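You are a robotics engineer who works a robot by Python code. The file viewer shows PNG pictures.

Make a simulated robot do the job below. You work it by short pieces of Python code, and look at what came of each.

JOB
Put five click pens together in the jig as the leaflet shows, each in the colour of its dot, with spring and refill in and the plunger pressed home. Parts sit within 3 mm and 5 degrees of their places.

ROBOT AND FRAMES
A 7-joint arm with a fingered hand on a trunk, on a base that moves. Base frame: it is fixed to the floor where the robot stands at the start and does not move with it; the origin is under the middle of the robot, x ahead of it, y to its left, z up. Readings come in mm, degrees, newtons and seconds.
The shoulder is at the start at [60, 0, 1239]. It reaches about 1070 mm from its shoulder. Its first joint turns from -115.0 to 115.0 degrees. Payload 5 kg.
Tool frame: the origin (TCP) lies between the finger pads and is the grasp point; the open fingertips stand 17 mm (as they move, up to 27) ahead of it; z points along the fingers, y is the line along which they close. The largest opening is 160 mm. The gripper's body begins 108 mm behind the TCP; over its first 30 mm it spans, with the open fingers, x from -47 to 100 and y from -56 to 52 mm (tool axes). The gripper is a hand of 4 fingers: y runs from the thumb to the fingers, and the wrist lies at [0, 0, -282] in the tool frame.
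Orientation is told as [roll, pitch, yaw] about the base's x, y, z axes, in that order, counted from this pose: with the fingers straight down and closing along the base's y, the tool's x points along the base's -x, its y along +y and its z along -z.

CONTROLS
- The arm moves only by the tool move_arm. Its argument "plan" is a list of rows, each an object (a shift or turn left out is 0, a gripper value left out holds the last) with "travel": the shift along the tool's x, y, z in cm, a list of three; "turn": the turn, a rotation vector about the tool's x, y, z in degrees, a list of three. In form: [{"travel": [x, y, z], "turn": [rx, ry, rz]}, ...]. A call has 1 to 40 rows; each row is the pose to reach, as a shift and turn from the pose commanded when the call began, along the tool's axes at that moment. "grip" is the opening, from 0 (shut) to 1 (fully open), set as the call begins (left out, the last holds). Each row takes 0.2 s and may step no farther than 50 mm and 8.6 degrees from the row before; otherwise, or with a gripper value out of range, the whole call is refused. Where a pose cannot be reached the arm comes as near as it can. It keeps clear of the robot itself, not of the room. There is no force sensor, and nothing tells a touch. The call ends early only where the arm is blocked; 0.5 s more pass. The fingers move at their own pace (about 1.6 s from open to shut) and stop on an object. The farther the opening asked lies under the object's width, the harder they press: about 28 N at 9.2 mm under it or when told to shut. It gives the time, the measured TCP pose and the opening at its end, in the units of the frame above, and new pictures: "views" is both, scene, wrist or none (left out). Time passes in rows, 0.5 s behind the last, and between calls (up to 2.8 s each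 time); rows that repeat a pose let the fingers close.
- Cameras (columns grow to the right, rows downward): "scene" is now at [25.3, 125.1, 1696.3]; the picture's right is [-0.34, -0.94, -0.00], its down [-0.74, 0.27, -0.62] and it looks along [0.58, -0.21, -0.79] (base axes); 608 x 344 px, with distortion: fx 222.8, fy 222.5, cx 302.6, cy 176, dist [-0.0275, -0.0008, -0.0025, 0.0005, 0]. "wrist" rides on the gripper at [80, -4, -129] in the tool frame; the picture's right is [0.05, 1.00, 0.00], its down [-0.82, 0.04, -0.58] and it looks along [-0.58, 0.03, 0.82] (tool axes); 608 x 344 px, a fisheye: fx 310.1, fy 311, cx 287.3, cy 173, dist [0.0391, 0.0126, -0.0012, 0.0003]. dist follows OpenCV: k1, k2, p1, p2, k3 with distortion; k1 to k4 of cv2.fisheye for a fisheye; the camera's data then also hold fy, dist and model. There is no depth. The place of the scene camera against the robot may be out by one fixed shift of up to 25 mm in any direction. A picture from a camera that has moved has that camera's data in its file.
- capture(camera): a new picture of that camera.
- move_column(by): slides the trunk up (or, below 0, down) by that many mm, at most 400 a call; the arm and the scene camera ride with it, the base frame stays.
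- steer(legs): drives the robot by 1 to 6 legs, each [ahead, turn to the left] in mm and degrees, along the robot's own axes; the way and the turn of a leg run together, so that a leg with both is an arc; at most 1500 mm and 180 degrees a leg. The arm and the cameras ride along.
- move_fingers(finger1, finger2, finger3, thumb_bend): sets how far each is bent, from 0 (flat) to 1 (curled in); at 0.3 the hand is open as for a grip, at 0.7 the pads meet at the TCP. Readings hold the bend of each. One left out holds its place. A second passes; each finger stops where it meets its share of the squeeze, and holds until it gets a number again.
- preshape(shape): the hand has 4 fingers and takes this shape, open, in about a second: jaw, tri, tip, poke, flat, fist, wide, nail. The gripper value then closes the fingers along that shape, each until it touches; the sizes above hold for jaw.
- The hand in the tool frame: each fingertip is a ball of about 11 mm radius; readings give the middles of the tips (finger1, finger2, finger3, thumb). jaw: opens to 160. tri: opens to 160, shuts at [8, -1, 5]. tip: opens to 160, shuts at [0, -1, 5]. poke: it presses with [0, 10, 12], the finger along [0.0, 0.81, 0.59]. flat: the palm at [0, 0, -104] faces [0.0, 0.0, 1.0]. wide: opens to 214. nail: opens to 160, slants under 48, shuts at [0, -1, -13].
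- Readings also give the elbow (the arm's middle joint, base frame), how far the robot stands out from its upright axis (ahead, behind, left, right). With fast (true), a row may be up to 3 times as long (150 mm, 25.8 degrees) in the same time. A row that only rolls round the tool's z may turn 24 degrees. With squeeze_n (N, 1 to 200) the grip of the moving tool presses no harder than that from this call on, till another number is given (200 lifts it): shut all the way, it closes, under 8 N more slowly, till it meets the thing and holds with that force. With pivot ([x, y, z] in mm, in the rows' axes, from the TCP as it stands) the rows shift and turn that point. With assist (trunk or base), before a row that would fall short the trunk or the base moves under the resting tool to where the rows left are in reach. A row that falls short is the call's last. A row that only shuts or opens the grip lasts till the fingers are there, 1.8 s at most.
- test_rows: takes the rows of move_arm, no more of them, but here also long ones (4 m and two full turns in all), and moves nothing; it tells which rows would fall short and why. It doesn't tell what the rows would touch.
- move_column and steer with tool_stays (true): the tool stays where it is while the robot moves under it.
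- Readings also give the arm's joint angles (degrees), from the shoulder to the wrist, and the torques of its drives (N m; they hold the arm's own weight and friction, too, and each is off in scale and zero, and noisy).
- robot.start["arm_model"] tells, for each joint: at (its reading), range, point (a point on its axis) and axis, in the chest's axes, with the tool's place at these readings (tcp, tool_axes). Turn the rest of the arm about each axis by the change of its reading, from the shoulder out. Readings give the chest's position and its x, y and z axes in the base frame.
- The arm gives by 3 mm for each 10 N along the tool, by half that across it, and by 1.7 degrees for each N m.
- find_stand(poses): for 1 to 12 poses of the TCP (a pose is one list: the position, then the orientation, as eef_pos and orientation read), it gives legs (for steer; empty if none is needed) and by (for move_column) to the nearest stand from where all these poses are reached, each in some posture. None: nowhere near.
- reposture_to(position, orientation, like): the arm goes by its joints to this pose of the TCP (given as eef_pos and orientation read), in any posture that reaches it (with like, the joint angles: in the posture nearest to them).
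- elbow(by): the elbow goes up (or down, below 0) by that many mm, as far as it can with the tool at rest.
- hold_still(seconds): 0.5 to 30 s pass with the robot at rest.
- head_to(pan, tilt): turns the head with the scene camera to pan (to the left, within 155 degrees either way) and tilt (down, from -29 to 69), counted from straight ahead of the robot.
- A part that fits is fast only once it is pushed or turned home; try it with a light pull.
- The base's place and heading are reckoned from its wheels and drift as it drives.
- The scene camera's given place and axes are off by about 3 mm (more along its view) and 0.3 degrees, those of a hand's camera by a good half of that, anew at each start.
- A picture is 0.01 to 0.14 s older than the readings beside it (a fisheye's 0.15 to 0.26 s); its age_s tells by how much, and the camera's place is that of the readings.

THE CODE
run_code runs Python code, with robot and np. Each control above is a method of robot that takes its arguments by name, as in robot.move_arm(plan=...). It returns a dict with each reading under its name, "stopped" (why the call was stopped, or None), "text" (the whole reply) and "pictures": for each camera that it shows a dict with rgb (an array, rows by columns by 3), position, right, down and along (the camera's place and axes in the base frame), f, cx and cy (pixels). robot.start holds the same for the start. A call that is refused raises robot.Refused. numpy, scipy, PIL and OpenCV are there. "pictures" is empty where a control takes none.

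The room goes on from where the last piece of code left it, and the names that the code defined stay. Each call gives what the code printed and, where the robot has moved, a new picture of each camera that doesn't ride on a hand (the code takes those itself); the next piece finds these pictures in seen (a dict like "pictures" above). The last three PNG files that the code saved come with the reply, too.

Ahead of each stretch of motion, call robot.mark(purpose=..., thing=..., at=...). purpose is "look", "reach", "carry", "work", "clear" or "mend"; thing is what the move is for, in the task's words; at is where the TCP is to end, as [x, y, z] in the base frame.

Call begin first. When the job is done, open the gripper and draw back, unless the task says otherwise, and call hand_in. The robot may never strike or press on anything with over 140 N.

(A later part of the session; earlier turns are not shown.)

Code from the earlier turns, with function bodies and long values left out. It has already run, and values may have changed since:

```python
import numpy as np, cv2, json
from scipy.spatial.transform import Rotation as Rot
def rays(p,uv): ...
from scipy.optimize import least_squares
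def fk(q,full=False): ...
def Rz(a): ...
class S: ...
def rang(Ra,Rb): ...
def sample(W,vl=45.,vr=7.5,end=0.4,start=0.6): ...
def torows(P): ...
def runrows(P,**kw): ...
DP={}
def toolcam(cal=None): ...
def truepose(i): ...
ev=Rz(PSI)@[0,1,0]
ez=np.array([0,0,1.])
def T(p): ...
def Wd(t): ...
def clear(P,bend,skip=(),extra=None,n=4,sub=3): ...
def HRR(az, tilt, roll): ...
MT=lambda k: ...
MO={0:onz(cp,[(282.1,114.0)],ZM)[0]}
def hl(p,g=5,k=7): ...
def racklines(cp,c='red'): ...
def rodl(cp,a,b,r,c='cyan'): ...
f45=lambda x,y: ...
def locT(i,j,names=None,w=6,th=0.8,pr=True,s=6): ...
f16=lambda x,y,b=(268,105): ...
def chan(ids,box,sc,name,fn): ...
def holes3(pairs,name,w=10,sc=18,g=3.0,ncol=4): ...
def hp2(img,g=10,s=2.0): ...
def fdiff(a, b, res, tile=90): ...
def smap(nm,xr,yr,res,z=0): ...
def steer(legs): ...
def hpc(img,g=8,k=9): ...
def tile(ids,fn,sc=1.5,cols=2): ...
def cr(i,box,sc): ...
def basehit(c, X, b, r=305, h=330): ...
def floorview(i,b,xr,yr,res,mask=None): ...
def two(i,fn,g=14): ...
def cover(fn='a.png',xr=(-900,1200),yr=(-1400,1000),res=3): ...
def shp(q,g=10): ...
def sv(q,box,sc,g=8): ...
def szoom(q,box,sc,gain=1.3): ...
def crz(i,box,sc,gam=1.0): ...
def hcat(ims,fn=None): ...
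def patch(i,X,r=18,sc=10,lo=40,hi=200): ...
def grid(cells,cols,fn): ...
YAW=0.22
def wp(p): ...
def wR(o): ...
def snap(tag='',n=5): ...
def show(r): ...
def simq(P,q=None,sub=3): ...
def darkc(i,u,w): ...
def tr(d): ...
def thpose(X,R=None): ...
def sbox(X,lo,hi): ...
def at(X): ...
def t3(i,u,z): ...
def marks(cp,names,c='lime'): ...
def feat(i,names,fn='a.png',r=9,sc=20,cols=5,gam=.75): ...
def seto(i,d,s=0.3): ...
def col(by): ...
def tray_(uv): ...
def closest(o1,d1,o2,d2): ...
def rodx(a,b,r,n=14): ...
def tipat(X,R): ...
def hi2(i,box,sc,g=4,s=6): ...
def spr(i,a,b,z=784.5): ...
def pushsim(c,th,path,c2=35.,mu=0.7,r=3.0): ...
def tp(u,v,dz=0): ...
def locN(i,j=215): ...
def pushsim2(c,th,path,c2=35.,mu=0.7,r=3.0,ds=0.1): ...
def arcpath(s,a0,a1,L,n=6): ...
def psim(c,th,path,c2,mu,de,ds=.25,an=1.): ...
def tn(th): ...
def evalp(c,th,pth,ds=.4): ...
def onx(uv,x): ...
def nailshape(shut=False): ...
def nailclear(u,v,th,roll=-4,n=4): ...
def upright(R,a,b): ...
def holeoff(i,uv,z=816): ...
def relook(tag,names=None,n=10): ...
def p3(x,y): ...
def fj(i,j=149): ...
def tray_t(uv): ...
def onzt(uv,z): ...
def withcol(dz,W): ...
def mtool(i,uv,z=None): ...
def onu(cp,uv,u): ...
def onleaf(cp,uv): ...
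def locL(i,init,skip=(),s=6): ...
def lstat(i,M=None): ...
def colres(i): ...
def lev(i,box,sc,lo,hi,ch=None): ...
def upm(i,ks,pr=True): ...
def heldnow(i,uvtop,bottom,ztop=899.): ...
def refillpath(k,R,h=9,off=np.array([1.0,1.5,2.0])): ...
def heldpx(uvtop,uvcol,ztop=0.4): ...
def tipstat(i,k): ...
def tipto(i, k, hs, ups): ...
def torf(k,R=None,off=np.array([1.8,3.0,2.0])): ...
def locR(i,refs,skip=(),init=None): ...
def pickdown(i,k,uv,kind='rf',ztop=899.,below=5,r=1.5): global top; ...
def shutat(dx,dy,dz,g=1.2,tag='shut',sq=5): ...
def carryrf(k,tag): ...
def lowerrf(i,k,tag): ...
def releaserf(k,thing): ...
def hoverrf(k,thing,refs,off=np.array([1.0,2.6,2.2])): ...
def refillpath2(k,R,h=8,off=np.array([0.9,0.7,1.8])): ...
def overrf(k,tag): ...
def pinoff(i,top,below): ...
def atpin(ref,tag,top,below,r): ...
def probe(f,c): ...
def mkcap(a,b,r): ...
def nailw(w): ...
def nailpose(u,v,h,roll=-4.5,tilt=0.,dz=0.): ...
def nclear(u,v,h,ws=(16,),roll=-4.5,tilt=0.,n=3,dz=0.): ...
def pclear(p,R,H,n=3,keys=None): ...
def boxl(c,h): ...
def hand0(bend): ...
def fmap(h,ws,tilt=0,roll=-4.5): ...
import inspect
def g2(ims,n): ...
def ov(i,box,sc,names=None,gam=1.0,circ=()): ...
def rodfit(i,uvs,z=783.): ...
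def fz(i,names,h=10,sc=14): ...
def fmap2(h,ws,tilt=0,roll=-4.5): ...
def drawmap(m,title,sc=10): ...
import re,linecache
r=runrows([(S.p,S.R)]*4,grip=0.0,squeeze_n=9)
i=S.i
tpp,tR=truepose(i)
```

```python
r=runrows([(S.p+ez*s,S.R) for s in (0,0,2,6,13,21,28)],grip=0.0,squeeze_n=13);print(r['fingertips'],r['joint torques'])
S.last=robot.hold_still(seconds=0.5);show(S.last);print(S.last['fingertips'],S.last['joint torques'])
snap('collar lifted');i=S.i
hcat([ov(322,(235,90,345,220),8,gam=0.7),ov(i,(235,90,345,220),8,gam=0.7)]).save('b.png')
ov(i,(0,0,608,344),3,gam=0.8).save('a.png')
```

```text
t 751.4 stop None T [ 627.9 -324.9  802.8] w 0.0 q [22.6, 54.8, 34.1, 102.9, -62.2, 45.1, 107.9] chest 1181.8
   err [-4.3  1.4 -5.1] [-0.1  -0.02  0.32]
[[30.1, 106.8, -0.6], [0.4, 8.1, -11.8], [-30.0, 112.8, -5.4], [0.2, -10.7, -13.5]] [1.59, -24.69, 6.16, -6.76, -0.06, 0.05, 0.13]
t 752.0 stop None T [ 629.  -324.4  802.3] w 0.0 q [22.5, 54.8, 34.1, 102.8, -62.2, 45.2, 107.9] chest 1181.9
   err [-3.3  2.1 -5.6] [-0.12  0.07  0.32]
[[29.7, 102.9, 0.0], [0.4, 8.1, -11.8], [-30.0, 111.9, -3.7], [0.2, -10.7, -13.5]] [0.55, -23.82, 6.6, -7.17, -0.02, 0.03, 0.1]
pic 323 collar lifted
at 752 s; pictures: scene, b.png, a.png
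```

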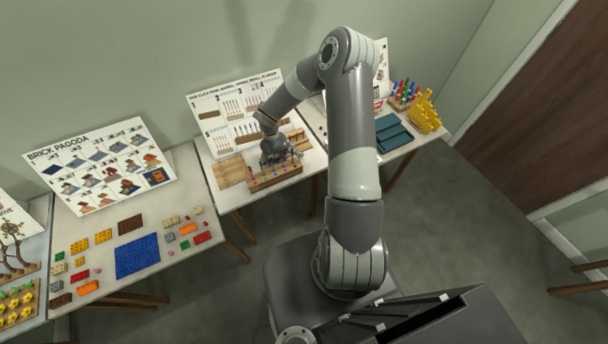

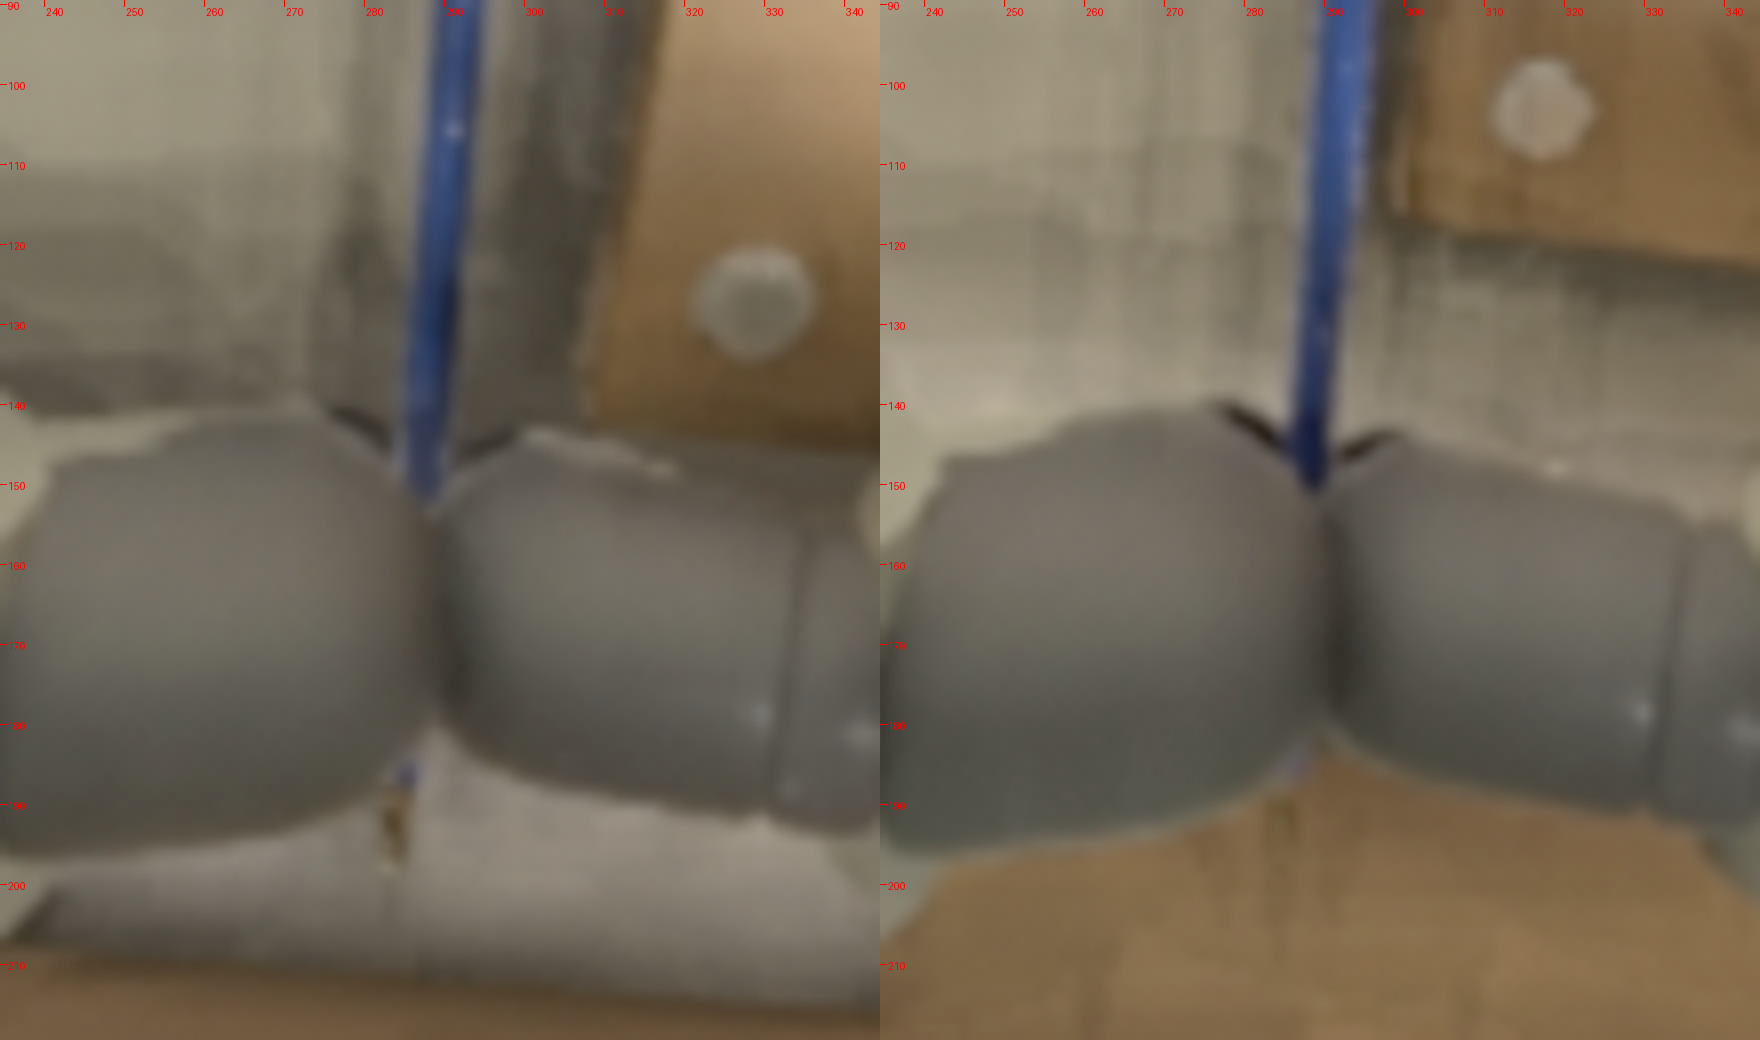

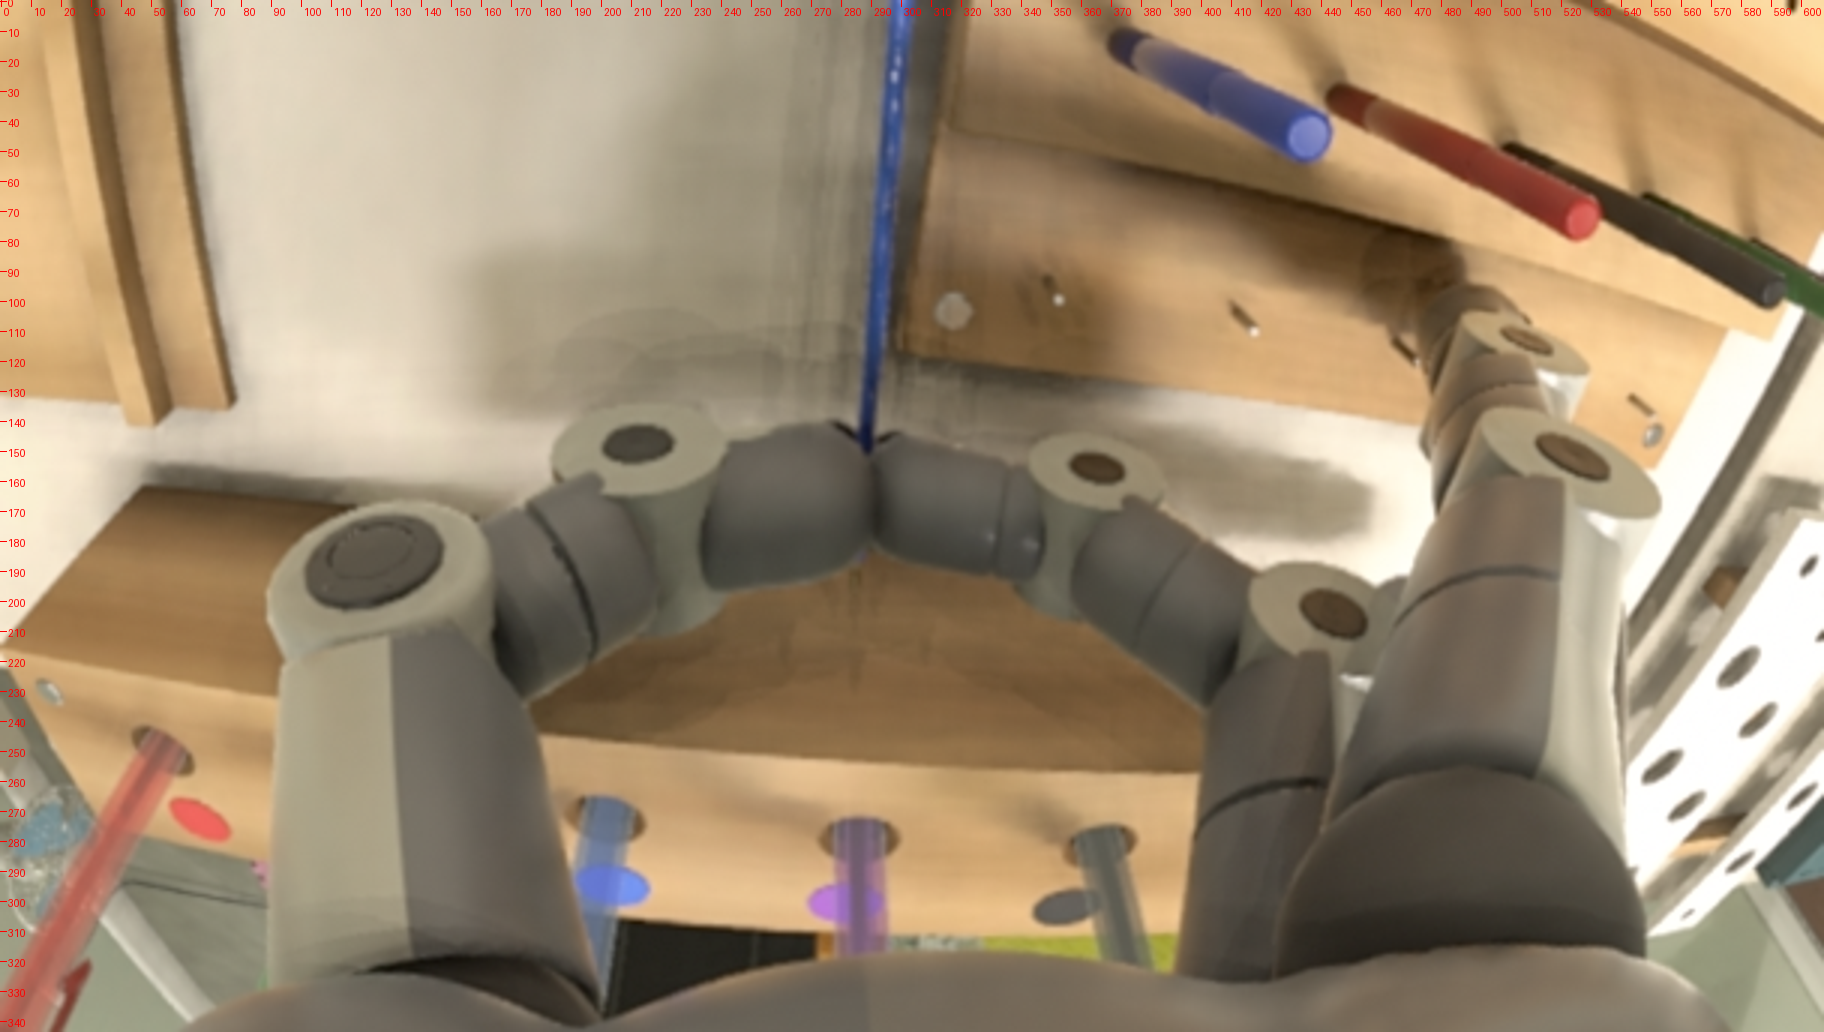

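```python
i=323
locR(i,[317,318,314,310],init=DP[317],skip=('bltop',))
tpp,tR=truepose(i);off=tpp-S.p;S.off=off.copy();print(T(tpp),off)
for j in (151,154,242,246): print(j,S.pics[j]['q'],T(S.pics[j]['eef']).round())
tc_=toolcam()
def onzt_(uv,z):
    d=rays(tc_,[uv])[0];o=tc_['position'];return o+d*(z-o[2])/d[2]
for uv in [(284.5,198.3),(286,188),(288.3,145),(291.5,100),(299.5,5)]: print(uv,onzt_(uv,-4.3).round(2))
HL={'b':[.3]*4,'f1':[(73,-60),(92,-25),(100,2)],'f3':[(73,-60),(92,-25),(100,2)],'f2':[(58,-52),(31,-19),(7.5,-12)],'th':[(-65,-50),(-36,-17),(-11,-14)]}
HL2=dict(HL);HL2['f3']=[(77,-62),(99,-28),(112,-4)]
for az in (11,5,2,0,-3,-6):
    R=HRR(az,90,0);o=[]
    for hgt in (10,14,18):
        p=MO[2]+ez*hgt-R@np.array([0,-1.5,-4.3]);o.append(min(pclear(p,R,HL,1,keys=['bar0','bar1','bar3','bar4'])+pclear(p,R,HL2,1,keys=['bar0','bar1','bar3','bar4'])))
    print(az,o,pclear(MO[2]+ez*10-R@np.array([0,-1.5,-4.3]),R,HL,1,keys=['bar2']))
```

```text
loc 323 [ 0.72  1.35  1.48 -0.43  0.29  0.22] sd [0.13 0.16 0.17] res {'trayFR': [0.6, 0.2], 'pl1t': [0.1, 0.4], 'H3': [0.1, -0.1], 'H4': [-1.4, 0.2], 'jscrewL': [0.0, 0.3], 'pl0t': [0.1, -1.0]}
[ 628.59 -323.61  805.  ] [-3.82  2.8  -2.9 ]
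151 [69.1, 70.9, 22.6, 116.9, -43.1, -85.3, 101.4] [ 569. -331.  955.]
154 [69.2, 72.2, 21.1, 109.7, -46.8, -84.0, 107.4] [ 572. -377.  945.]
242 [88.4, 109.3, 35.9, 135.4, -46.3, -69.2, 39.9] [ 567. -333.  951.]
246 [87.8, 110.0, 35.9, 134.0, -47.1, -69.4, 40.6] [ 571. -333.  942.]
(284.5, 198.3) [-26.3   -1.69  -4.3 ]
(286, 188) [-19.28  -1.24  -4.3 ]
(288.3, 145) [ 6.52 -1.44 -4.3 ]
(291.5, 100) [29.38 -1.28 -4.3 ]
(299.5, 5) [70.18 -0.52 -4.3 ]
11 [(-10.6, 'bar4', 'f3tip'), (-10.6, 'bar4', 'f3tip'), (-10.6, 'bar4', 'f3tip')] [(2.4, 'bar2', 'thtip')]
5 [(-7.3, 'bar4', 'f3tip'), (-7.3, 'bar4', 'f3tip'), (-7.3, 'bar4', 'f3tip')] [(2.3, 'bar2', 'thtip')]
2 [(-4.9, 'bar4', 'f3tip'), (-4.9, 'bar4', 'f3tip'), (-4.9, 'bar4', 'f3tip')] [(2.3, 'bar2', 'thtip')]
0 [(-2.6, 'bar4', 'f3tip'), (-2.6, 'bar4', 'f3tip'), (-2.6, 'bar4', 'f3tip')] [(2.3, 'bar2', 'thtip')]
-3 [(-1.9, 'bar1', 'thmid'), (1.5, 'bar4', 'f3tip'), (1.5, 'bar4', 'f3tip')] [(2.3, 'bar2', 'thtip')]
-6 [(-2.8, 'bar1', 'thmid'), (0.8, 'bar1', 'thmid'), (4.6, 'bar1', 'thmid')] [(2.3, 'bar2', 'thtip')]
at 752 s; pictures: none, as the robot has not moved
```

```python
RL=HRR(-5,90,0);TIPN=np.array([-26.3,-1.7,-4.3])
ptg=MO[2]+ez*16-RL@TIPN
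robot.mark(purpose='carry',thing='blue refill',at=[float(x) for x in np.array(S.last['eef_pos'])+Rz(-YAW)@(ptg-tpp)])
col(100);print(S.last['fingertips'])
rodx_=np.array([[x,-1.5,-4.3,1.6] for x in np.linspace(-26,86,15)])
def lvpath(azm,vr=6.5):
    W=[(Wd([632,-320,950]),HRR(14,8,-1)),(Wd([615,-310,985]),HRR((14+azm)/2,28,0)),(Wd([595,-298,992]),HRR(azm,52,0)),(Wd([578,-289,985]),HRR((azm-5)/2,74,0)),(ptg,RL)]
    return sample([(p-off,R) for p,R in W],vl=35,vr=vr)
for azm in (4,25,40,55):
    P=lvpath(azm);Q=simq(P);print(azm,len(P),Q.min(0).round(),Q.max(0).round(),np.abs(np.diff(Q,axis=0)).max(0).round(1),Q[-1].round())
    clear(P,HL,skip=('table',),extra=rodx_)
    print(robot.test_rows(plan=torows(P))['text'].split('\nfingertips')[0][:300])
```

```text
t 753.7 stop None T [ 628.8 -324.7  901.5] w 0.0 q [23.0, 55.1, 34.7, 102.8, -63.0, 45.7, 108.2] chest 1281.6
   err [-3.4  1.8 -6.4] [-0.12  0.07  0.32]
[[29.7, 102.9, 0.0], [0.4, 8.1, -11.8], [-30.1, 111.2, -3.6], [0.2, -10.7, -13.5]]
4 16 [ -18.   34.    5.  107. -232.    7.  111.] [ 37.  78.  45. 147. -63. 171. 214.] [16.9  6.8 18.8  6.3 45.1 16.9 33.9] [ -18.   78.    5.  133. -230.  171.  200.]
16 rows; nearest: [(11.1, 'bar4', 'f3tip', 15), (13.5, 'bar2', 'part', 15), (27.3, 'bar3', 'part', 0), (28.3, 'bar1', 'thmid', 15)]
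every row is in reach
25 18 [ -19.   32.  -23.  107.  -78. -180.  111.] [ 33.  96.  36. 146.  63.  42. 145.] [32.8  9.3 38.   6.1 21.6 27.2 18.2] [  33.   96.   32.  133.   61. -180.  129.]
18 rows; nearest: [(11.1, 'bar4', 'f3tip', 17), (13.5, 'bar2', 'part', 17), (27.3, 'bar3', 'part', 0), (28.3, 'bar1', 'thmid', 17)]
every row is in reach
40 20 [  -2.   32.   -8.  107.  -75. -153.   95.] [ 41. 101.  36. 144.  28.  42. 143.] [22.4  9.1 27.6  6.  12.9 22.8 11.3] [  41.  101.   35.  133.   27. -153.   95.]
20 rows; nearest: [(10.6, 'bar4', 'f3tip', 18), (13.5, 'bar2', 'part', 19), (27.3, 'bar3', 'part', 0), (28.3, 'bar1', 'thmid', 19)]
every row is in reach
55 24 [  20.   34.   15.  107.  -77. -130.   65.] [ 55. 111.  38. 143.  -1.  42. 134.] [ 6.3  8.4  9.9  5.8  9.8 12.3  7.7] [  55.  111.   38.  133.   -2. -130.   65.]
24 rows; nearest: [(9.9, 'bar4', 'f3tip', 22), (13.5, 'bar2', 'part', 23), (27.3, 'bar3', 'part', 0), (28.3, 'bar1', 'thmid', 23)]
every row is in reach
at 754 s; pictures: scene
```

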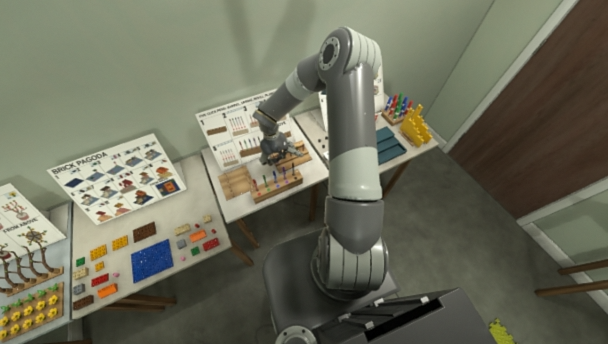

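```python
col(80);print(S.last['fingertips'],S.last['trunk travel left (down, up)'])
def lvpath(azm,vr=6.5,tm=52):
    W=[(Wd([618,-313,990]),HRR((14+azm)/2+2,tm/2,0)),(Wd([597,-299,992]),HRR(azm,tm,0)),(Wd([578,-289,985]),HRR((azm-5)/2+2,(tm+90)/2+4,0)),(ptg,RL)]
    return sample([(p-off,R) for p,R in W],vl=35,vr=vr)
for azm,tm in ((4,52),(25,52),(40,52),(55,52),(40,40),(55,40),(-30,52)):
    P=lvpath(azm,tm=tm);Q=simq(P);print(azm,tm,len(P),Q.min(0).round(),Q.max(0).round(),np.abs(np.diff(Q,axis=0)).max(0).round(1),Q[-1].round())
    r=robot.test_rows(plan=torows(P));print(r['text'].split('\nfingertips')[0][:300])
print(r.keys())
```

```text
t 755.3 stop None T [ 628.5 -325.6  982. ] w 0.0 q [23.0, 55.0, 34.7, 102.9, -62.9, 45.7, 108.1] chest 1360.3
   err [-3.6  0.8 -5.9] [-0.12  0.07  0.32]
[[29.7, 102.9, 0.0], [0.4, 8.1, -11.8], [-30.1, 111.2, -3.6], [0.2, -10.7, -13.5]] [-969.0, 21.0]
4 52 16 [ -17.   44.    5.  107. -247.   10.  116.] [ 36.  90.  40. 139. -65. 182. 208.] [12.3  4.7 13.1  5.8 46.2 19.5 35.3] [ -17.   90.    5.  122. -244.  182.  188.]
every row is in reach
25 52 17 [  16.   45.   20.  107. -277.   10.  114.] [ 79. 131.  48. 138. -65.  97. 185.] [12.6  7.  11.9  5.8 46.8 15.8 34.2] [  79.  131.   32.  122. -277.   97.  163.]
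every row is in reach
40 52 20 [  23.   47.   15.  107. -278.    9.  112.] [126. 146.  53. 134. -65.  56. 170.] [14.5  8.7 13.2  5.1 34.2 11.7 34.4] [ 126.  146.   15.  122. -278.   56.  167.]
every row is in reach
55 52 23 [   5.   43.   -1.  106.  -80. -129.   71.] [ 53. 116.  35. 132.  -6.  40. 130.] [17.2  7.2 21.9  4.5 12.4 22.6 10.2] [  53.  116.   33.  122.   -6. -129.   71.]
every row is in reach
40 40 20 [  -2.   43.   -8.  107.  -82. -148.   94.] [ 40. 109.  35. 137.  19.  40. 136.] [20.4  7.4 25.1  4.7 19.5 24.5 14.3] [  40.  109.   30.  122.   19. -148.   94.]
every row is in reach
55 40 23 [  20.   45.   14.  106.  -80. -124.   65.] [ 56. 118.  35. 135. -10.  41. 125.] [ 6.8  7.4 10.6  4.   8.7 14.4  7.2] [  56.  118.   33.  122.  -11. -124.   66.]
would fall short: row 21 (row 21: the arm would meet the robot's body; short by 2.0 mm and 4.0 degrees; another posture of the arm reaches the last pose; with assist the robot looks for a place from which the rows are in reach)
-30 52 19 [ -43.   43.   -9.  107. -176.    9.  117.] [ 22.  91.  33. 130. -65. 131. 253.] [11.7  5.9 12.7  5.1 38.  14.7 51.6] [ -43.   91.   -9.  122. -176.  131.  253.]
every row is in reach
dict_keys(['stopped', 'text', 'every row is in reach', 'fingertips at the last pose, as now bent (base frame)', 'pictures'])
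at 755 s; pictures: scene
```

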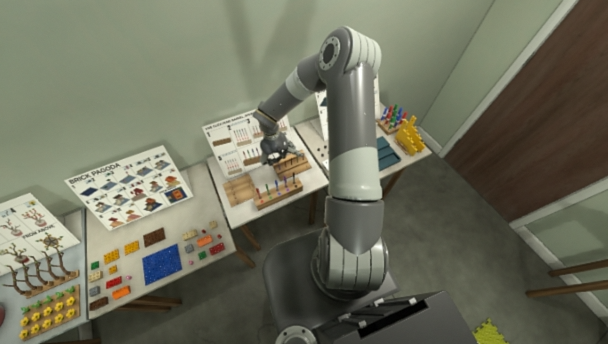

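```python
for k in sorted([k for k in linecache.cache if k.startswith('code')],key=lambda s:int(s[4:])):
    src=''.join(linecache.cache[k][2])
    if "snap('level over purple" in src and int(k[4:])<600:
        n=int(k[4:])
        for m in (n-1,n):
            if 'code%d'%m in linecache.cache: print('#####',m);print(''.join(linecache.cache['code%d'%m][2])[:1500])
print(S.last['elbow'],S.last['chest position'],S.last['eef_pos'])
for j in (149,150,164,165,241): print(j,S.pics[j]['q'],T(S.pics[j]['eef']).round())
```

```text
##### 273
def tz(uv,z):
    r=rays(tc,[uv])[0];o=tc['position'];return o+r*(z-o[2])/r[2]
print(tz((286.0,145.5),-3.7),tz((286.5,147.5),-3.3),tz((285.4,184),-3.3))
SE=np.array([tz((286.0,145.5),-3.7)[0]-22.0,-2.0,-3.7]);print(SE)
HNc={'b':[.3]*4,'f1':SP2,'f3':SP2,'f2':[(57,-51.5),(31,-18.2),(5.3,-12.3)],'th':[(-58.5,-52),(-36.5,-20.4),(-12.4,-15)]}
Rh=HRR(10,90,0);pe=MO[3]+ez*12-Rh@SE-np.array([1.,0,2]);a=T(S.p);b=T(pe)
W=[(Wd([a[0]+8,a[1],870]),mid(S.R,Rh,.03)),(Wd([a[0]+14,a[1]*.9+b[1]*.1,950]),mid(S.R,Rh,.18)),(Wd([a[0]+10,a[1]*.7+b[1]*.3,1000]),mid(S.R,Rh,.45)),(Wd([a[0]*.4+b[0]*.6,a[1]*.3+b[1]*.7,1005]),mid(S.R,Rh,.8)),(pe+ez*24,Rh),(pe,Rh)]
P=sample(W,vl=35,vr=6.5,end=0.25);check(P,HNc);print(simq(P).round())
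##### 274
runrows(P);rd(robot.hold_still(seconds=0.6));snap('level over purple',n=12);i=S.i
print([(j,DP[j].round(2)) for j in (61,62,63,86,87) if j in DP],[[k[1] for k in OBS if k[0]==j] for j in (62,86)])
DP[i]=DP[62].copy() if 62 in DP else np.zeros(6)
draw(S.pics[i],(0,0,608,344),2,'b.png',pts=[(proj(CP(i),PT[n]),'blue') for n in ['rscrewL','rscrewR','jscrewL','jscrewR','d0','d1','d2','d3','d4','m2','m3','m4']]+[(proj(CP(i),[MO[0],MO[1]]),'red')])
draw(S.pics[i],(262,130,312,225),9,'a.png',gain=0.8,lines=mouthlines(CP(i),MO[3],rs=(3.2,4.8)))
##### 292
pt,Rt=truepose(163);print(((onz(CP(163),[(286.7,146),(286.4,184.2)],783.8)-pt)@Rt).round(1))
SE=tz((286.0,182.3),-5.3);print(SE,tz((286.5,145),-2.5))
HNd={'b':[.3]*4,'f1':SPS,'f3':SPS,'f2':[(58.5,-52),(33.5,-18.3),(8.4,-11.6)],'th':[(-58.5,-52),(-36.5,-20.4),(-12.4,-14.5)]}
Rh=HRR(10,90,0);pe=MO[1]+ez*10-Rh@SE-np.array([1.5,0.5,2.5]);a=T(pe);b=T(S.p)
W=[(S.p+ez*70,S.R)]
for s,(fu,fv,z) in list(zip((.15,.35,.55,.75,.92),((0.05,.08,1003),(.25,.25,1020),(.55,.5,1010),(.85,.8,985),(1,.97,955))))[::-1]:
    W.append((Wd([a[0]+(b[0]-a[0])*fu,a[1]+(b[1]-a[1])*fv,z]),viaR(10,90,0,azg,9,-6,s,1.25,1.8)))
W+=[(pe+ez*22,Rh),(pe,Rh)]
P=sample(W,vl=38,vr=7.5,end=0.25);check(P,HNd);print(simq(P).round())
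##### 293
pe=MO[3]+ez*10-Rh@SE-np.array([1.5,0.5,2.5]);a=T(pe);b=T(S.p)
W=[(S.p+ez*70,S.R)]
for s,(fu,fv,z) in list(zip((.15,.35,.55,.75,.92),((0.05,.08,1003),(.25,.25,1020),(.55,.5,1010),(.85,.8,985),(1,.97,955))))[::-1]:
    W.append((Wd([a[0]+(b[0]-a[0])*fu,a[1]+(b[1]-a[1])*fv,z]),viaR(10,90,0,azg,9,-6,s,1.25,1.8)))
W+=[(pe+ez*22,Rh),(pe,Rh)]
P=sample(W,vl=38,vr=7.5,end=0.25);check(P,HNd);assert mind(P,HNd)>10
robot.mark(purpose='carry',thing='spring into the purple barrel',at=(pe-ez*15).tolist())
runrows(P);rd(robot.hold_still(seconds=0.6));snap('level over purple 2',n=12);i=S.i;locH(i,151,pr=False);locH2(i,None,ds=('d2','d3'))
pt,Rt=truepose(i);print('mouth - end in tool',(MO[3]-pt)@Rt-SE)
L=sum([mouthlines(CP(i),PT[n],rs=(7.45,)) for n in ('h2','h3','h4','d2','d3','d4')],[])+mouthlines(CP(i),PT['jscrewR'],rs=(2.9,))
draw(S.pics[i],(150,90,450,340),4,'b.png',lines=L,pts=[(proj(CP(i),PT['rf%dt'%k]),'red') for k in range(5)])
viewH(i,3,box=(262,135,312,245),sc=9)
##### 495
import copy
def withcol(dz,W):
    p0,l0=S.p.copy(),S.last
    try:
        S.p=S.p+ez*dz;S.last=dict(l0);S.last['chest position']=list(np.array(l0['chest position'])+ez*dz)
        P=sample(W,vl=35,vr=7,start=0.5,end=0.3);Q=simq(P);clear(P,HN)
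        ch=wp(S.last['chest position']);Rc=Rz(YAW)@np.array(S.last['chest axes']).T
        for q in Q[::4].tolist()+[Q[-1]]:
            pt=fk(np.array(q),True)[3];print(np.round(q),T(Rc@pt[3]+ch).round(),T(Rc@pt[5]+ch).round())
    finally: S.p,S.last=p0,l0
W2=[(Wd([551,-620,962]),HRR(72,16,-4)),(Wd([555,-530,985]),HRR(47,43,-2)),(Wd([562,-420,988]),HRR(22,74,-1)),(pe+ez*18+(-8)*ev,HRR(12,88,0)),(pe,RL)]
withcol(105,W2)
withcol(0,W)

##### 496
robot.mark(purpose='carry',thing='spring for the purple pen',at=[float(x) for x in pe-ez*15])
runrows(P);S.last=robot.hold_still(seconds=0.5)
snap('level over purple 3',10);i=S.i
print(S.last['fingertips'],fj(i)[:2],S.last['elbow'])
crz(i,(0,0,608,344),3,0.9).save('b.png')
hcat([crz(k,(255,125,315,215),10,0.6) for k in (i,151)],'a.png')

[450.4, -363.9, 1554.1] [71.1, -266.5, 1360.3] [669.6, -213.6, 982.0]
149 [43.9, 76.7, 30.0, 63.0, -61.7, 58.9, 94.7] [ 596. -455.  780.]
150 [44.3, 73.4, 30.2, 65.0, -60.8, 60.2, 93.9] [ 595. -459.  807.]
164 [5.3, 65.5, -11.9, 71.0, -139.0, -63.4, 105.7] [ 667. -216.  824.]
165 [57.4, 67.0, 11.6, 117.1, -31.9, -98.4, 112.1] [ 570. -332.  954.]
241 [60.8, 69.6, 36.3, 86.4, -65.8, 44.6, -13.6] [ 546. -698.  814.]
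at 755 s; pictures: none, as the robot has not moved
```

```python
q0_=np.array(S.last['joint angles'],float);ch=wp(S.last['chest position']);Rc=Rz(YAW)@np.array(S.last['chest axes']).T
pp,RR=fk(q0_);e0=S.p-(Rc@pp+ch);dR=S.R@(Rc@RR).T
def FK(q):
    pp,RR=fk(np.array(q,float));return Rc@pp+ch+e0,dR@Rc@RR
def IK(p,R,seed):
    f=lambda q:np.r_[(FK(q)[0]-p)/3,np.degrees(Rot.from_matrix(FK(q)[1]@R.T).as_rotvec()),(q-seed)*0.003]
    return least_squares(f,np.array(seed,float)).x
for seed in ([80,115,35,122,-45,-80,90],[60,105,30,122,-25,-110,90],[95,125,35,122,-60,-70,100]):
    qg=IK(ptg+ez*25-off,RL,np.array(seed,float));print('goal',qg.round())
    pts=[FK(q0_+(qg-q0_)*t) for t in np.linspace(0,1,9)]
    for p,R in pts:
        z=R[:,2];print('   ',T(p+off).round(),'tilt',np.degrees(np.arccos(-z[2])).round(),'az of z',np.degrees(np.arctan2(z[1],z[0])).round(),'x',R[:,0].round(2))
```

```text
goal [  73.  126.   34.  125.  -30. -104.   44.]
    [ 629. -324.  985.] tilt 2.0 az of z -76.0 x [0.97 0.25 0.  ]
    [ 612. -294.  912.] tilt 13.0 az of z 78.0 x [0.92 0.37 0.12]
    [ 598. -256.  868.] tilt 27.0 az of z 73.0 x [0.87 0.38 0.32]
    [ 593. -221.  852.] tilt 42.0 az of z 65.0 x [0.79 0.3  0.54]
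    [ 597. -199.  860.] tilt 56.0 az of z 54.0 x [0.66 0.15 0.74]
    [ 603. -196.  885.] tilt 68.0 az of z 42.0 x [ 0.48 -0.    0.87]
    [ 604. -214.  919.] tilt 78.0 az of z 28.0 x [ 0.28 -0.09  0.95]
    [ 595. -246.  957.] tilt 85.0 az of z 12.0 x [ 0.1  -0.09  0.99]
    [ 572. -286.  995.] tilt 90.0 az of z -5.0 x [-0. -0.  1.]
goal [  57.  117.   35.  125.  -10. -125.   64.]
    [ 629. -324.  985.] tilt 2.0 az of z -76.0 x [0.97 0.25 0.  ]
    [ 627. -273.  924.] tilt 15.0 az of z 72.0 x [0.93 0.34 0.16]
    [ 629. -225.  892.] tilt 31.0 az of z 67.0 x [0.88 0.31 0.37]
    [ 636. -192.  886.] tilt 46.0 az of z 59.0 x [0.79 0.19 0.58]
    [ 645. -182.  896.] tilt 59.0 az of z 49.0 x [0.66 0.02 0.75]
    [ 646. -194.  916.] tilt 70.0 az of z 36.0 x [ 0.48 -0.12  0.87]
    [ 636. -222.  939.] tilt 79.0 az of z 23.0 x [ 0.28 -0.18  0.94]
    [ 610. -256.  965.] tilt 85.0 az of z 9.0 x [ 0.11 -0.13  0.99]
    [ 572. -286.  995.] tilt 90.0 az of z -5.0 x [ 0. -0.  1.]
goal [ 83. 131.  33. 125. -39. -93.  36.]
    [ 629. -324.  985.] tilt 2.0 az of z -76.0 x [0.97 0.25 0.  ]
    [ 602. -308.  905.] tilt 12.0 az of z 82.0 x [0.92 0.37 0.1 ]
    [ 578. -277.  854.] tilt 26.0 az of z 76.0 x [0.87 0.4  0.29]
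    [ 565. -242.  832.] tilt 40.0 az of z 67.0 x [0.79 0.33 0.51]
    [ 565. -214.  837.] tilt 53.0 az of z 57.0 x [0.68 0.19 0.71]
    [ 573. -203.  863.] tilt 66.0 az of z 44.0 x [0.5  0.04 0.86]
    [ 582. -213.  902.] tilt 77.0 az of z 30.0 x [ 0.3  -0.06  0.95]
    [ 584. -243.  948.] tilt 85.0 az of z 13.0 x [ 0.11 -0.07  0.99]
    [ 572. -286.  995.] tilt 90.0 az of z -5.0 x [-0. -0.  1.]
at 755 s; pictures: none, as the robot has not moved
```

```python
def jpath(qg,n=20):
    out=[];q=q0_.copy();Qs=[]
    pg=ptg-off
    for t in np.linspace(0,1,n+1)[1:]:
        s=t*t*(3-2*t)*0.6+0.4*t;sw=min(1,s/0.93)
        pt=S.p*(1-s)+pg*s+ez*(26*np.sin(np.pi*s**1.6)) + ev*15*np.sin(np.pi*s)
        qi=q0_+(qg-q0_)*sw
        f=lambda x:np.r_[(FK(np.r_[x,qi[4:]])[0]-pt),(x-qi[:4])*0.05]
        x=least_squares(f,q[:4]).x;q=np.r_[x,qi[4:]];out.append(FK(q));Qs.append(q)
    return out,np.array(Qs)
for seed in ([80,115,35,122,-45,-80,90],[60,105,30,122,-25,-110,90]):
    qg=IK(ptg-off,RL,np.array(seed,float));P,Qs=jpath(qg);P[-1]=(ptg-off,RL)
    Q=simq(P);print(qg.round(),'max rot step',max(rang(a[1],b[1]) for a,b in zip([(S.p,S.R)]+P[:-1],P)).round(1))
    print(Q[::2].round());clear(P,HL,skip=('table',),extra=rodx_)
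    print(robot.test_rows(plan=torows(P))['text'].split('\nfingertips')[0][:300])
```

```text
[  73.  128.   33.  122.  -32. -103.   46.] max rot step 9.5
[[  25.   55.   36.  105.  -63.   42.  107.]
 [  32.   55.   39.  110.  -64.   32.  104.]
 [  41.   56.   42.  116.  -65.   17.  101.]
 [  48.   59.   39.  122.  -66.   -6.  104.]
 [  52.   65.   33.  127.  -52.  -35.   96.]
 [  58.   78.   32.  130.  -41.  -58.   85.]
 [  62.   93.   32.  131.  -34.  -77.   74.]
 [  65.  108.   32.  129.  -29.  -94.   64.]
 [  66.  121.   34.  124.  -26. -107.   55.]
 [  67.  124.   34.  122.  -25. -111.   53.]]
20 rows; nearest: [(8.4, 'bar4', 'f3tip', 15), (13.5, 'bar2', 'part', 19), (28.3, 'bar1', 'thmid', 19), (32.5, 'bar3', 'f3mid', 13)]
would fall short: row 16 (row 16: the arm would meet the robot's body; short by 5.0 mm and 6.0 degrees; another posture of the arm reaches the last pose; with assist the robot looks for a place from which the rows are in reach)
[  56.  118.   33.  122.  -11. -124.   66.] max rot step 8.8
[[  25.   55.   36.  105.  -63.   42.  108.]
 [  32.   54.   39.  111.  -63.   31.  107.]
 [  40.   55.   40.  117.  -65.   14.  109.]
 [  39.   53.   29.  124.  -58.  -17.  114.]
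 [  43.   60.   26.  130.  -42.  -44.  105.]
 [  49.   73.   27.  133.  -29.  -68.   96.]
 [  53.   87.   29.  133.  -20.  -89.   86.]
 [  55.  102.   32.  130.  -14. -106.   77.]
 [  56.  115.   34.  125.  -11. -120.   68.]
 [  56.  118.   34.  122.  -11. -124.   66.]]
20 rows; nearest: [(3.0, 'bar4', 'f3tip', 14), (13.5, 'bar2', 'part', 19), (26.9, 'bar3', 'f3tip', 13), (28.3, 'bar1', 'thmid', 19)]
would fall short: row 16 (row 16: the arm would meet the robot's body; short by 3.0 mm and 3.0 degrees; another posture of the arm reaches the last pose; with assist the robot looks for a place from which the rows are in reach)
at 755 s; pictures: scene
```

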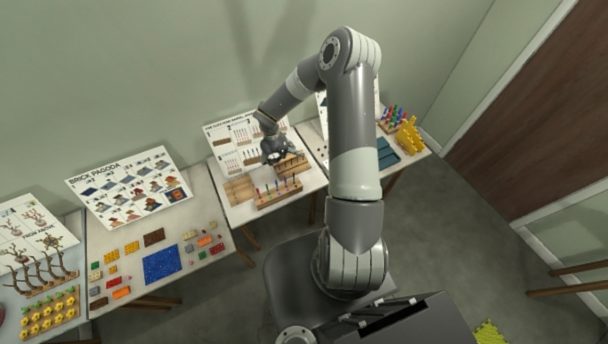

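```python
fwd=Rc[:,0]
def testshift(back,azm,tm=52):
    sh=fwd*back
    pre=[(S.p+sh*t,S.R) for t in np.linspace(0,1,4)[1:]]
    P=[(p+sh,R) for p,R in lvpath(azm,tm=tm)]
    post=[(P[-1][0]-ez*s,RL) for s in (15,30)]
    Q=simq(pre+P);print(back,azm,tm,len(P),np.abs(np.diff(Q,axis=0)).max(0).round(1),Q[-1].round(),'|',robot.test_rows(plan=torows(pre+P+post))['text'].split('\nfingertips')[0][:140])
for back in (0,80,140,200):
    for azm,tm in ((4,52),(25,52),(40,52),(40,40),(30,40)): testshift(back,azm,tm)
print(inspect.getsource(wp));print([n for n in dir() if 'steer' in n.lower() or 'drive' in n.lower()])
```

```text
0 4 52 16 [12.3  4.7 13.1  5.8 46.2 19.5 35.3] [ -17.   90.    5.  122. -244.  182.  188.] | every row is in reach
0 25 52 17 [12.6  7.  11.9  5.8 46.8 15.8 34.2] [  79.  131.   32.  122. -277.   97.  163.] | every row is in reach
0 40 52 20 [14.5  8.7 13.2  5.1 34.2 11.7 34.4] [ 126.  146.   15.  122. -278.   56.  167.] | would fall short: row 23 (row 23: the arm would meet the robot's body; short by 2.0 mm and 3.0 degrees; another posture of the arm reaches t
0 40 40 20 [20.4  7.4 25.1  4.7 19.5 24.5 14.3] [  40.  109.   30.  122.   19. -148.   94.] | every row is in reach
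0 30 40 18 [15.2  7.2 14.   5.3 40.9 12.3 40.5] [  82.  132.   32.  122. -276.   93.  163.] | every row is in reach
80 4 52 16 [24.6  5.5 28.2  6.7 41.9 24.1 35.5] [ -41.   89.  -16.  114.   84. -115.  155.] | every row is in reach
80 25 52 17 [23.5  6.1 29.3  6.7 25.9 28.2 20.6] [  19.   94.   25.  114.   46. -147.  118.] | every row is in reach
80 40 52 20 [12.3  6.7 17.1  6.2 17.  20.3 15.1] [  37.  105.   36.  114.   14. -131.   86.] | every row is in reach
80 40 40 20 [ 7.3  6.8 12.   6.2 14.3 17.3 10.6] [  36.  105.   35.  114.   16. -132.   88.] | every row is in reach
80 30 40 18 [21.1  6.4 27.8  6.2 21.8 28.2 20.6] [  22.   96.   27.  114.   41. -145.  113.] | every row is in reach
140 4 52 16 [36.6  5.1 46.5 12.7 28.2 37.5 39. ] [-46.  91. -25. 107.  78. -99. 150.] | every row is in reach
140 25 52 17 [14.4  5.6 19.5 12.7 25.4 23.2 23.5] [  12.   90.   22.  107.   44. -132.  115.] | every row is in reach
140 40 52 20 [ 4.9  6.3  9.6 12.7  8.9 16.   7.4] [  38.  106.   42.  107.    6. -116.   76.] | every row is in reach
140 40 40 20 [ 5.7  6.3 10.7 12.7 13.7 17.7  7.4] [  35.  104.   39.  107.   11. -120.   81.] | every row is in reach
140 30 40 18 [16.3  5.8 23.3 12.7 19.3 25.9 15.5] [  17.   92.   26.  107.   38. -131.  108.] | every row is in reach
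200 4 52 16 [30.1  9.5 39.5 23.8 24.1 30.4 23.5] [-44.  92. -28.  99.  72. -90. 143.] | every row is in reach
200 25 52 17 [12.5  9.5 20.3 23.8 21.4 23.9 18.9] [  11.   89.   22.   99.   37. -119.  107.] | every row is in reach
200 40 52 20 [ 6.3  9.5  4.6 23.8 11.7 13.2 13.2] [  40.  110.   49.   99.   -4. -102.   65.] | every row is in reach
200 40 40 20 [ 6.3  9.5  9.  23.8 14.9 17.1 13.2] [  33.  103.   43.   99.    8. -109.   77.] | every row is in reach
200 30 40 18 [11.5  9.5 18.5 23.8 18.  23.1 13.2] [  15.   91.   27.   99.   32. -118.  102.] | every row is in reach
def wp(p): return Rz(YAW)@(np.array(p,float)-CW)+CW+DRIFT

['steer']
at 755 s; pictures: scene
```

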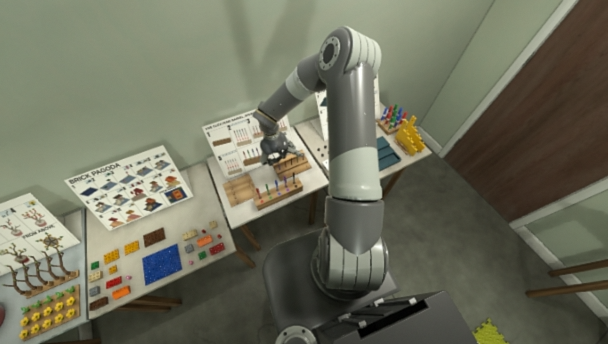

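```python
r=steer([[-130,0]]);print(r['fingertips'])
snap('backed with refill');i=S.i
hcat([ov(323,(235,90,345,220),8,gam=0.7),ov(i,(235,90,345,220),8,gam=0.7)]).save('b.png')
print(T(S.p+off))
def lvpath(azm,vr=6.5,tm=52):
    a=T(S.p+off);b=T(ptg)
    W=[(Wd([a[0]*.75+b[0]*.25,a[1]*.75+b[1]*.25,993]),HRR((14+azm)/2+2,tm/2,0)),(Wd([a[0]*.45+b[0]*.55,a[1]*.45+b[1]*.55,998]),HRR(azm,tm,0)),(Wd([a[0]*.15+b[0]*.85,a[1]*.15+b[1]*.85,992]),HRR((azm-5)/2+2,(tm+90)/2+4,0)),(ptg+ez*4,RL)]
    return sample([(p-off,R) for p,R in W],vl=35,vr=vr)
for azm,tm in ((30,52),(40,52),(48,52),(40,40),(48,40),(55,45)):
    P=lvpath(azm,tm=tm);Q=simq(P);print(azm,tm,len(P),Q.max(0).round(),np.abs(np.diff(Q,axis=0)).max(0).round(1),Q[-1].round(),robot.test_rows(plan=torows(P+[(P[-1][0]-ez*30,RL)]))['text'].split('\nfingertips')[0][:100])
    clear(P,HL,skip=('table',),extra=rodx_,n=2)
```

```text
t 757.1 stop None T [ 498.6 -304.6  981.8] w 0.0 q [23.1, 54.9, 34.8, 102.8, -62.8, 45.7, 108.0] chest 1359.6
   err [-2.4 -0.5 -6.1] [-0.03  0.1   0.52]
None [ -64.7 -271.6    2.7]
[[29.9, 101.3, 2.8], [0.4, 8.1, -11.8], [-30.4, 106.5, -1.1], [0.2, -10.7, -13.5]]
pic 324 backed with refill
[ 497.71 -301.01  985.  ]
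30 52 18 [ 25.  90.  34. 125.  42.  39. 149.] [26.4  5.2 32.3  4.4 19.8 29.3 18.3] [  15.   90.   24.  109.   42. -134.  113.] every row is in reach
18 rows; nearest: [(13.8, 'bar4', 'f3tip', 17), (17.5, 'bar2', 'part', 17)]
40 52 20 [ 29.  98.  35. 121.  22.  39. 141.] [15.4  5.9 19.8  4.1 23.6 21.  17.3] [  29.   98.   35.  109.   22. -127.   93.] every row is in reach
20 rows; nearest: [(13.8, 'bar4', 'f3tip', 19), (17.5, 'bar2', 'part', 19)]
48 52 22 [ 34. 102.  38. 120.  14.  40. 141.] [20.7  5.9 26.2  3.8 11.4 25.5 14.4] [  34.  102.   38.  109.   14. -122.   85.] every row is in reach
22 rows; nearest: [(13.8, 'bar4', 'f3tip', 21), (17.5, 'bar2', 'part', 21)]
40 40 20 [ 28.  97.  35. 123.  24.  40. 136.] [ 9.2  6.1 12.9  3.5 15.  16.4 13.4] [  28.   97.   34.  109.   24. -128.   95.] every row is in reach
20 rows; nearest: [(13.8, 'bar4', 'f3tip', 19), (17.5, 'bar2', 'part', 19)]
48 40 21 [ 43. 109.  43. 122.   1.  40. 116.] [ 1.8  6.7  2.5  3.3 11.8  8.9  8.3] [  43.  109.   43.  109.    1. -114.   71.] every row is in reach
21 rows; nearest: [(13.8, 'bar4', 'f3tip', 20), (17.5, 'bar2', 'part', 20)]
55 45 23 [ 66. 122.  59. 120. -18.  41. 115.] [ 9.6  8.8  9.1  3.3 15.4 19.1 15.8] [ 57. 122.  50. 109. -20. -97.  49.] every row is in reach
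23 rows; nearest: [(13.8, 'bar4', 'f3tip', 22), (17.5, 'bar2', 'part', 22)]
at 757 s; pictures: scene, b.png
```

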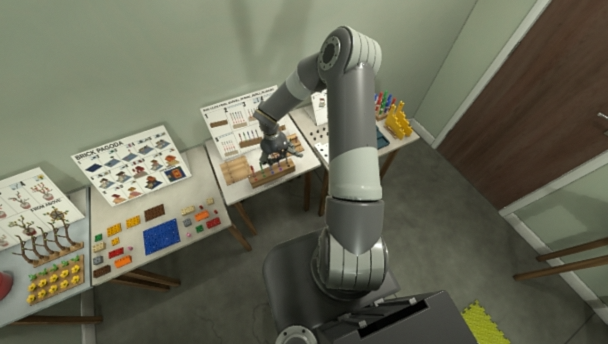

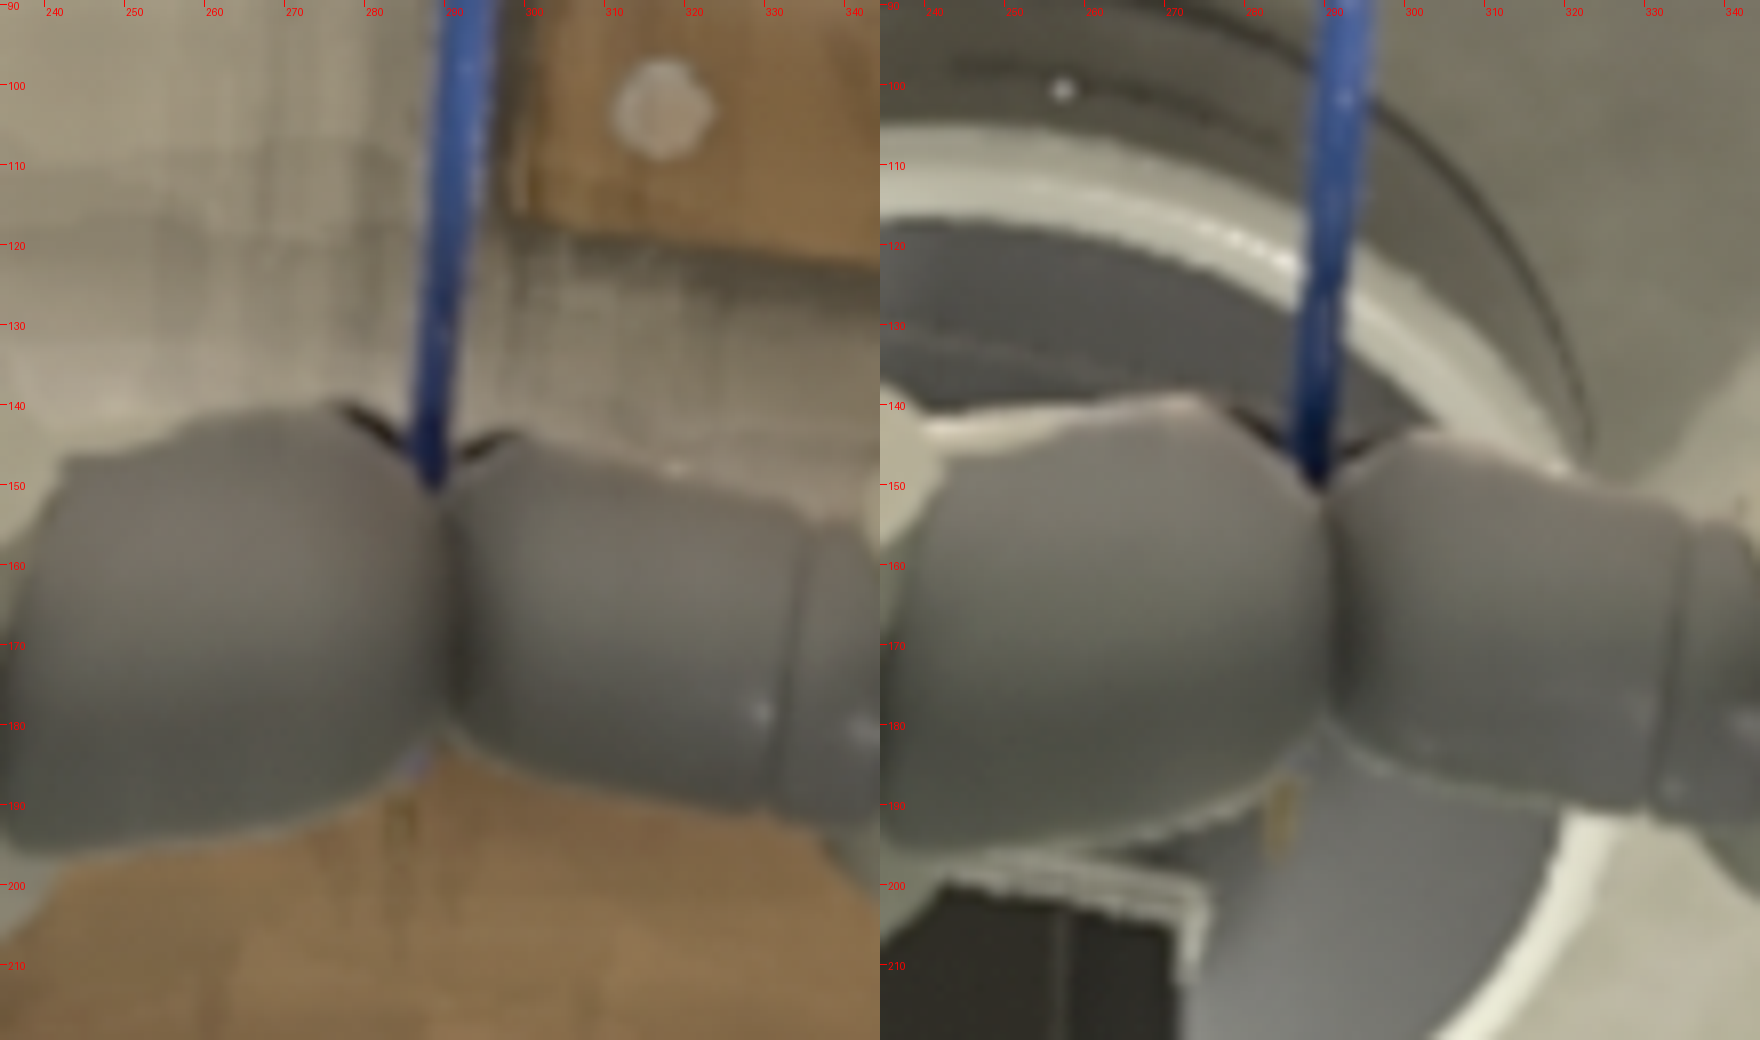

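```python
def lvpath2(azm,tm,vr=6.5):
    W=[(Wd([540,-296,995]),HRR((14+azm)/2+2,tm/2,0)),(Wd([566,-291,999]),HRR(azm,tm,0)),(Wd([572,-287,993]),HRR((azm-5)/2+2,(tm+90)/2+4,0)),(ptg+ez*6,RL)]
    return sample([(p-off,R) for p,R in W],vl=35,vr=vr)
best=None
for azm in (42,45,48,51):
  for tm in (38,42,46,50):
    P=lvpath2(azm,tm);Q=simq(P);c=np.abs(np.diff(Q,axis=0)).max()
    if best is None or c<best[0]: best=(c,azm,tm,Q[-1].round())
print(best);P=lvpath2(best[1],best[2])
t_=robot.test_rows(plan=torows(P+[(P[-1][0]-ez*30,RL)]))['text'].split('\nfingertips')[0];print(t_)
clear(P,HL,skip=('table',),extra=rodx_,n=2)
if t_.startswith('every') and best[0]<15:
    runrows(P)
    S.last=robot.hold_still(seconds=0.5);show(S.last);print(S.last['fingertips'])
    snap('blue refill upright',10);i=S.i
    DP[i]=np.array([0,0,0,0,0,0.])
    ov(i,(0,0,608,344),3,names=['m0','m1','m2','m3','m4','H1','H2','H3','d1','d2','d3','rscrewL','rscrewR','pl0t','pl1t','pl2t','pl3t','pl4t','rf0b','rf4b','tscrewF','tscrewB','trayFR','jscrewL','jscrewR']).save('a.png')
```

```text
(np.float64(10.914596441379146), 45, 42, array([  40.,  106.,   42.,  109.,    5., -117.,   76.]))
every row is in reach
21 rows; nearest: [(15.2, 'bar4', 'f3tip', 20), (19.5, 'bar2', 'part', 20)]
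t 761.7 stop None T [ 571.4 -290.   972.7] w 0.0 q [39.8, 106.1, 41.6, 108.9, 5.3, -117.0, 75.3] chest 1360.9
   err [-3.2 -1.1 -6.3] [-0.3   0.04  0.52]
t 762.2 stop None T [ 571.6 -290.   972.9] w 0.0 q [39.8, 106.0, 41.6, 108.9, 5.2, -117.0, 75.3] chest 1360.9
   err [-3.  -1.1 -6.1] [-0.2   0.    0.52]
[[29.7, 103.0, 0.2], [0.1, 7.2, -12.0], [-30.1, 112.6, -4.2], [0.5, -11.2, -14.7]]
pic 325 blue refill upright
at 762 s; pictures: scene, a.png
```

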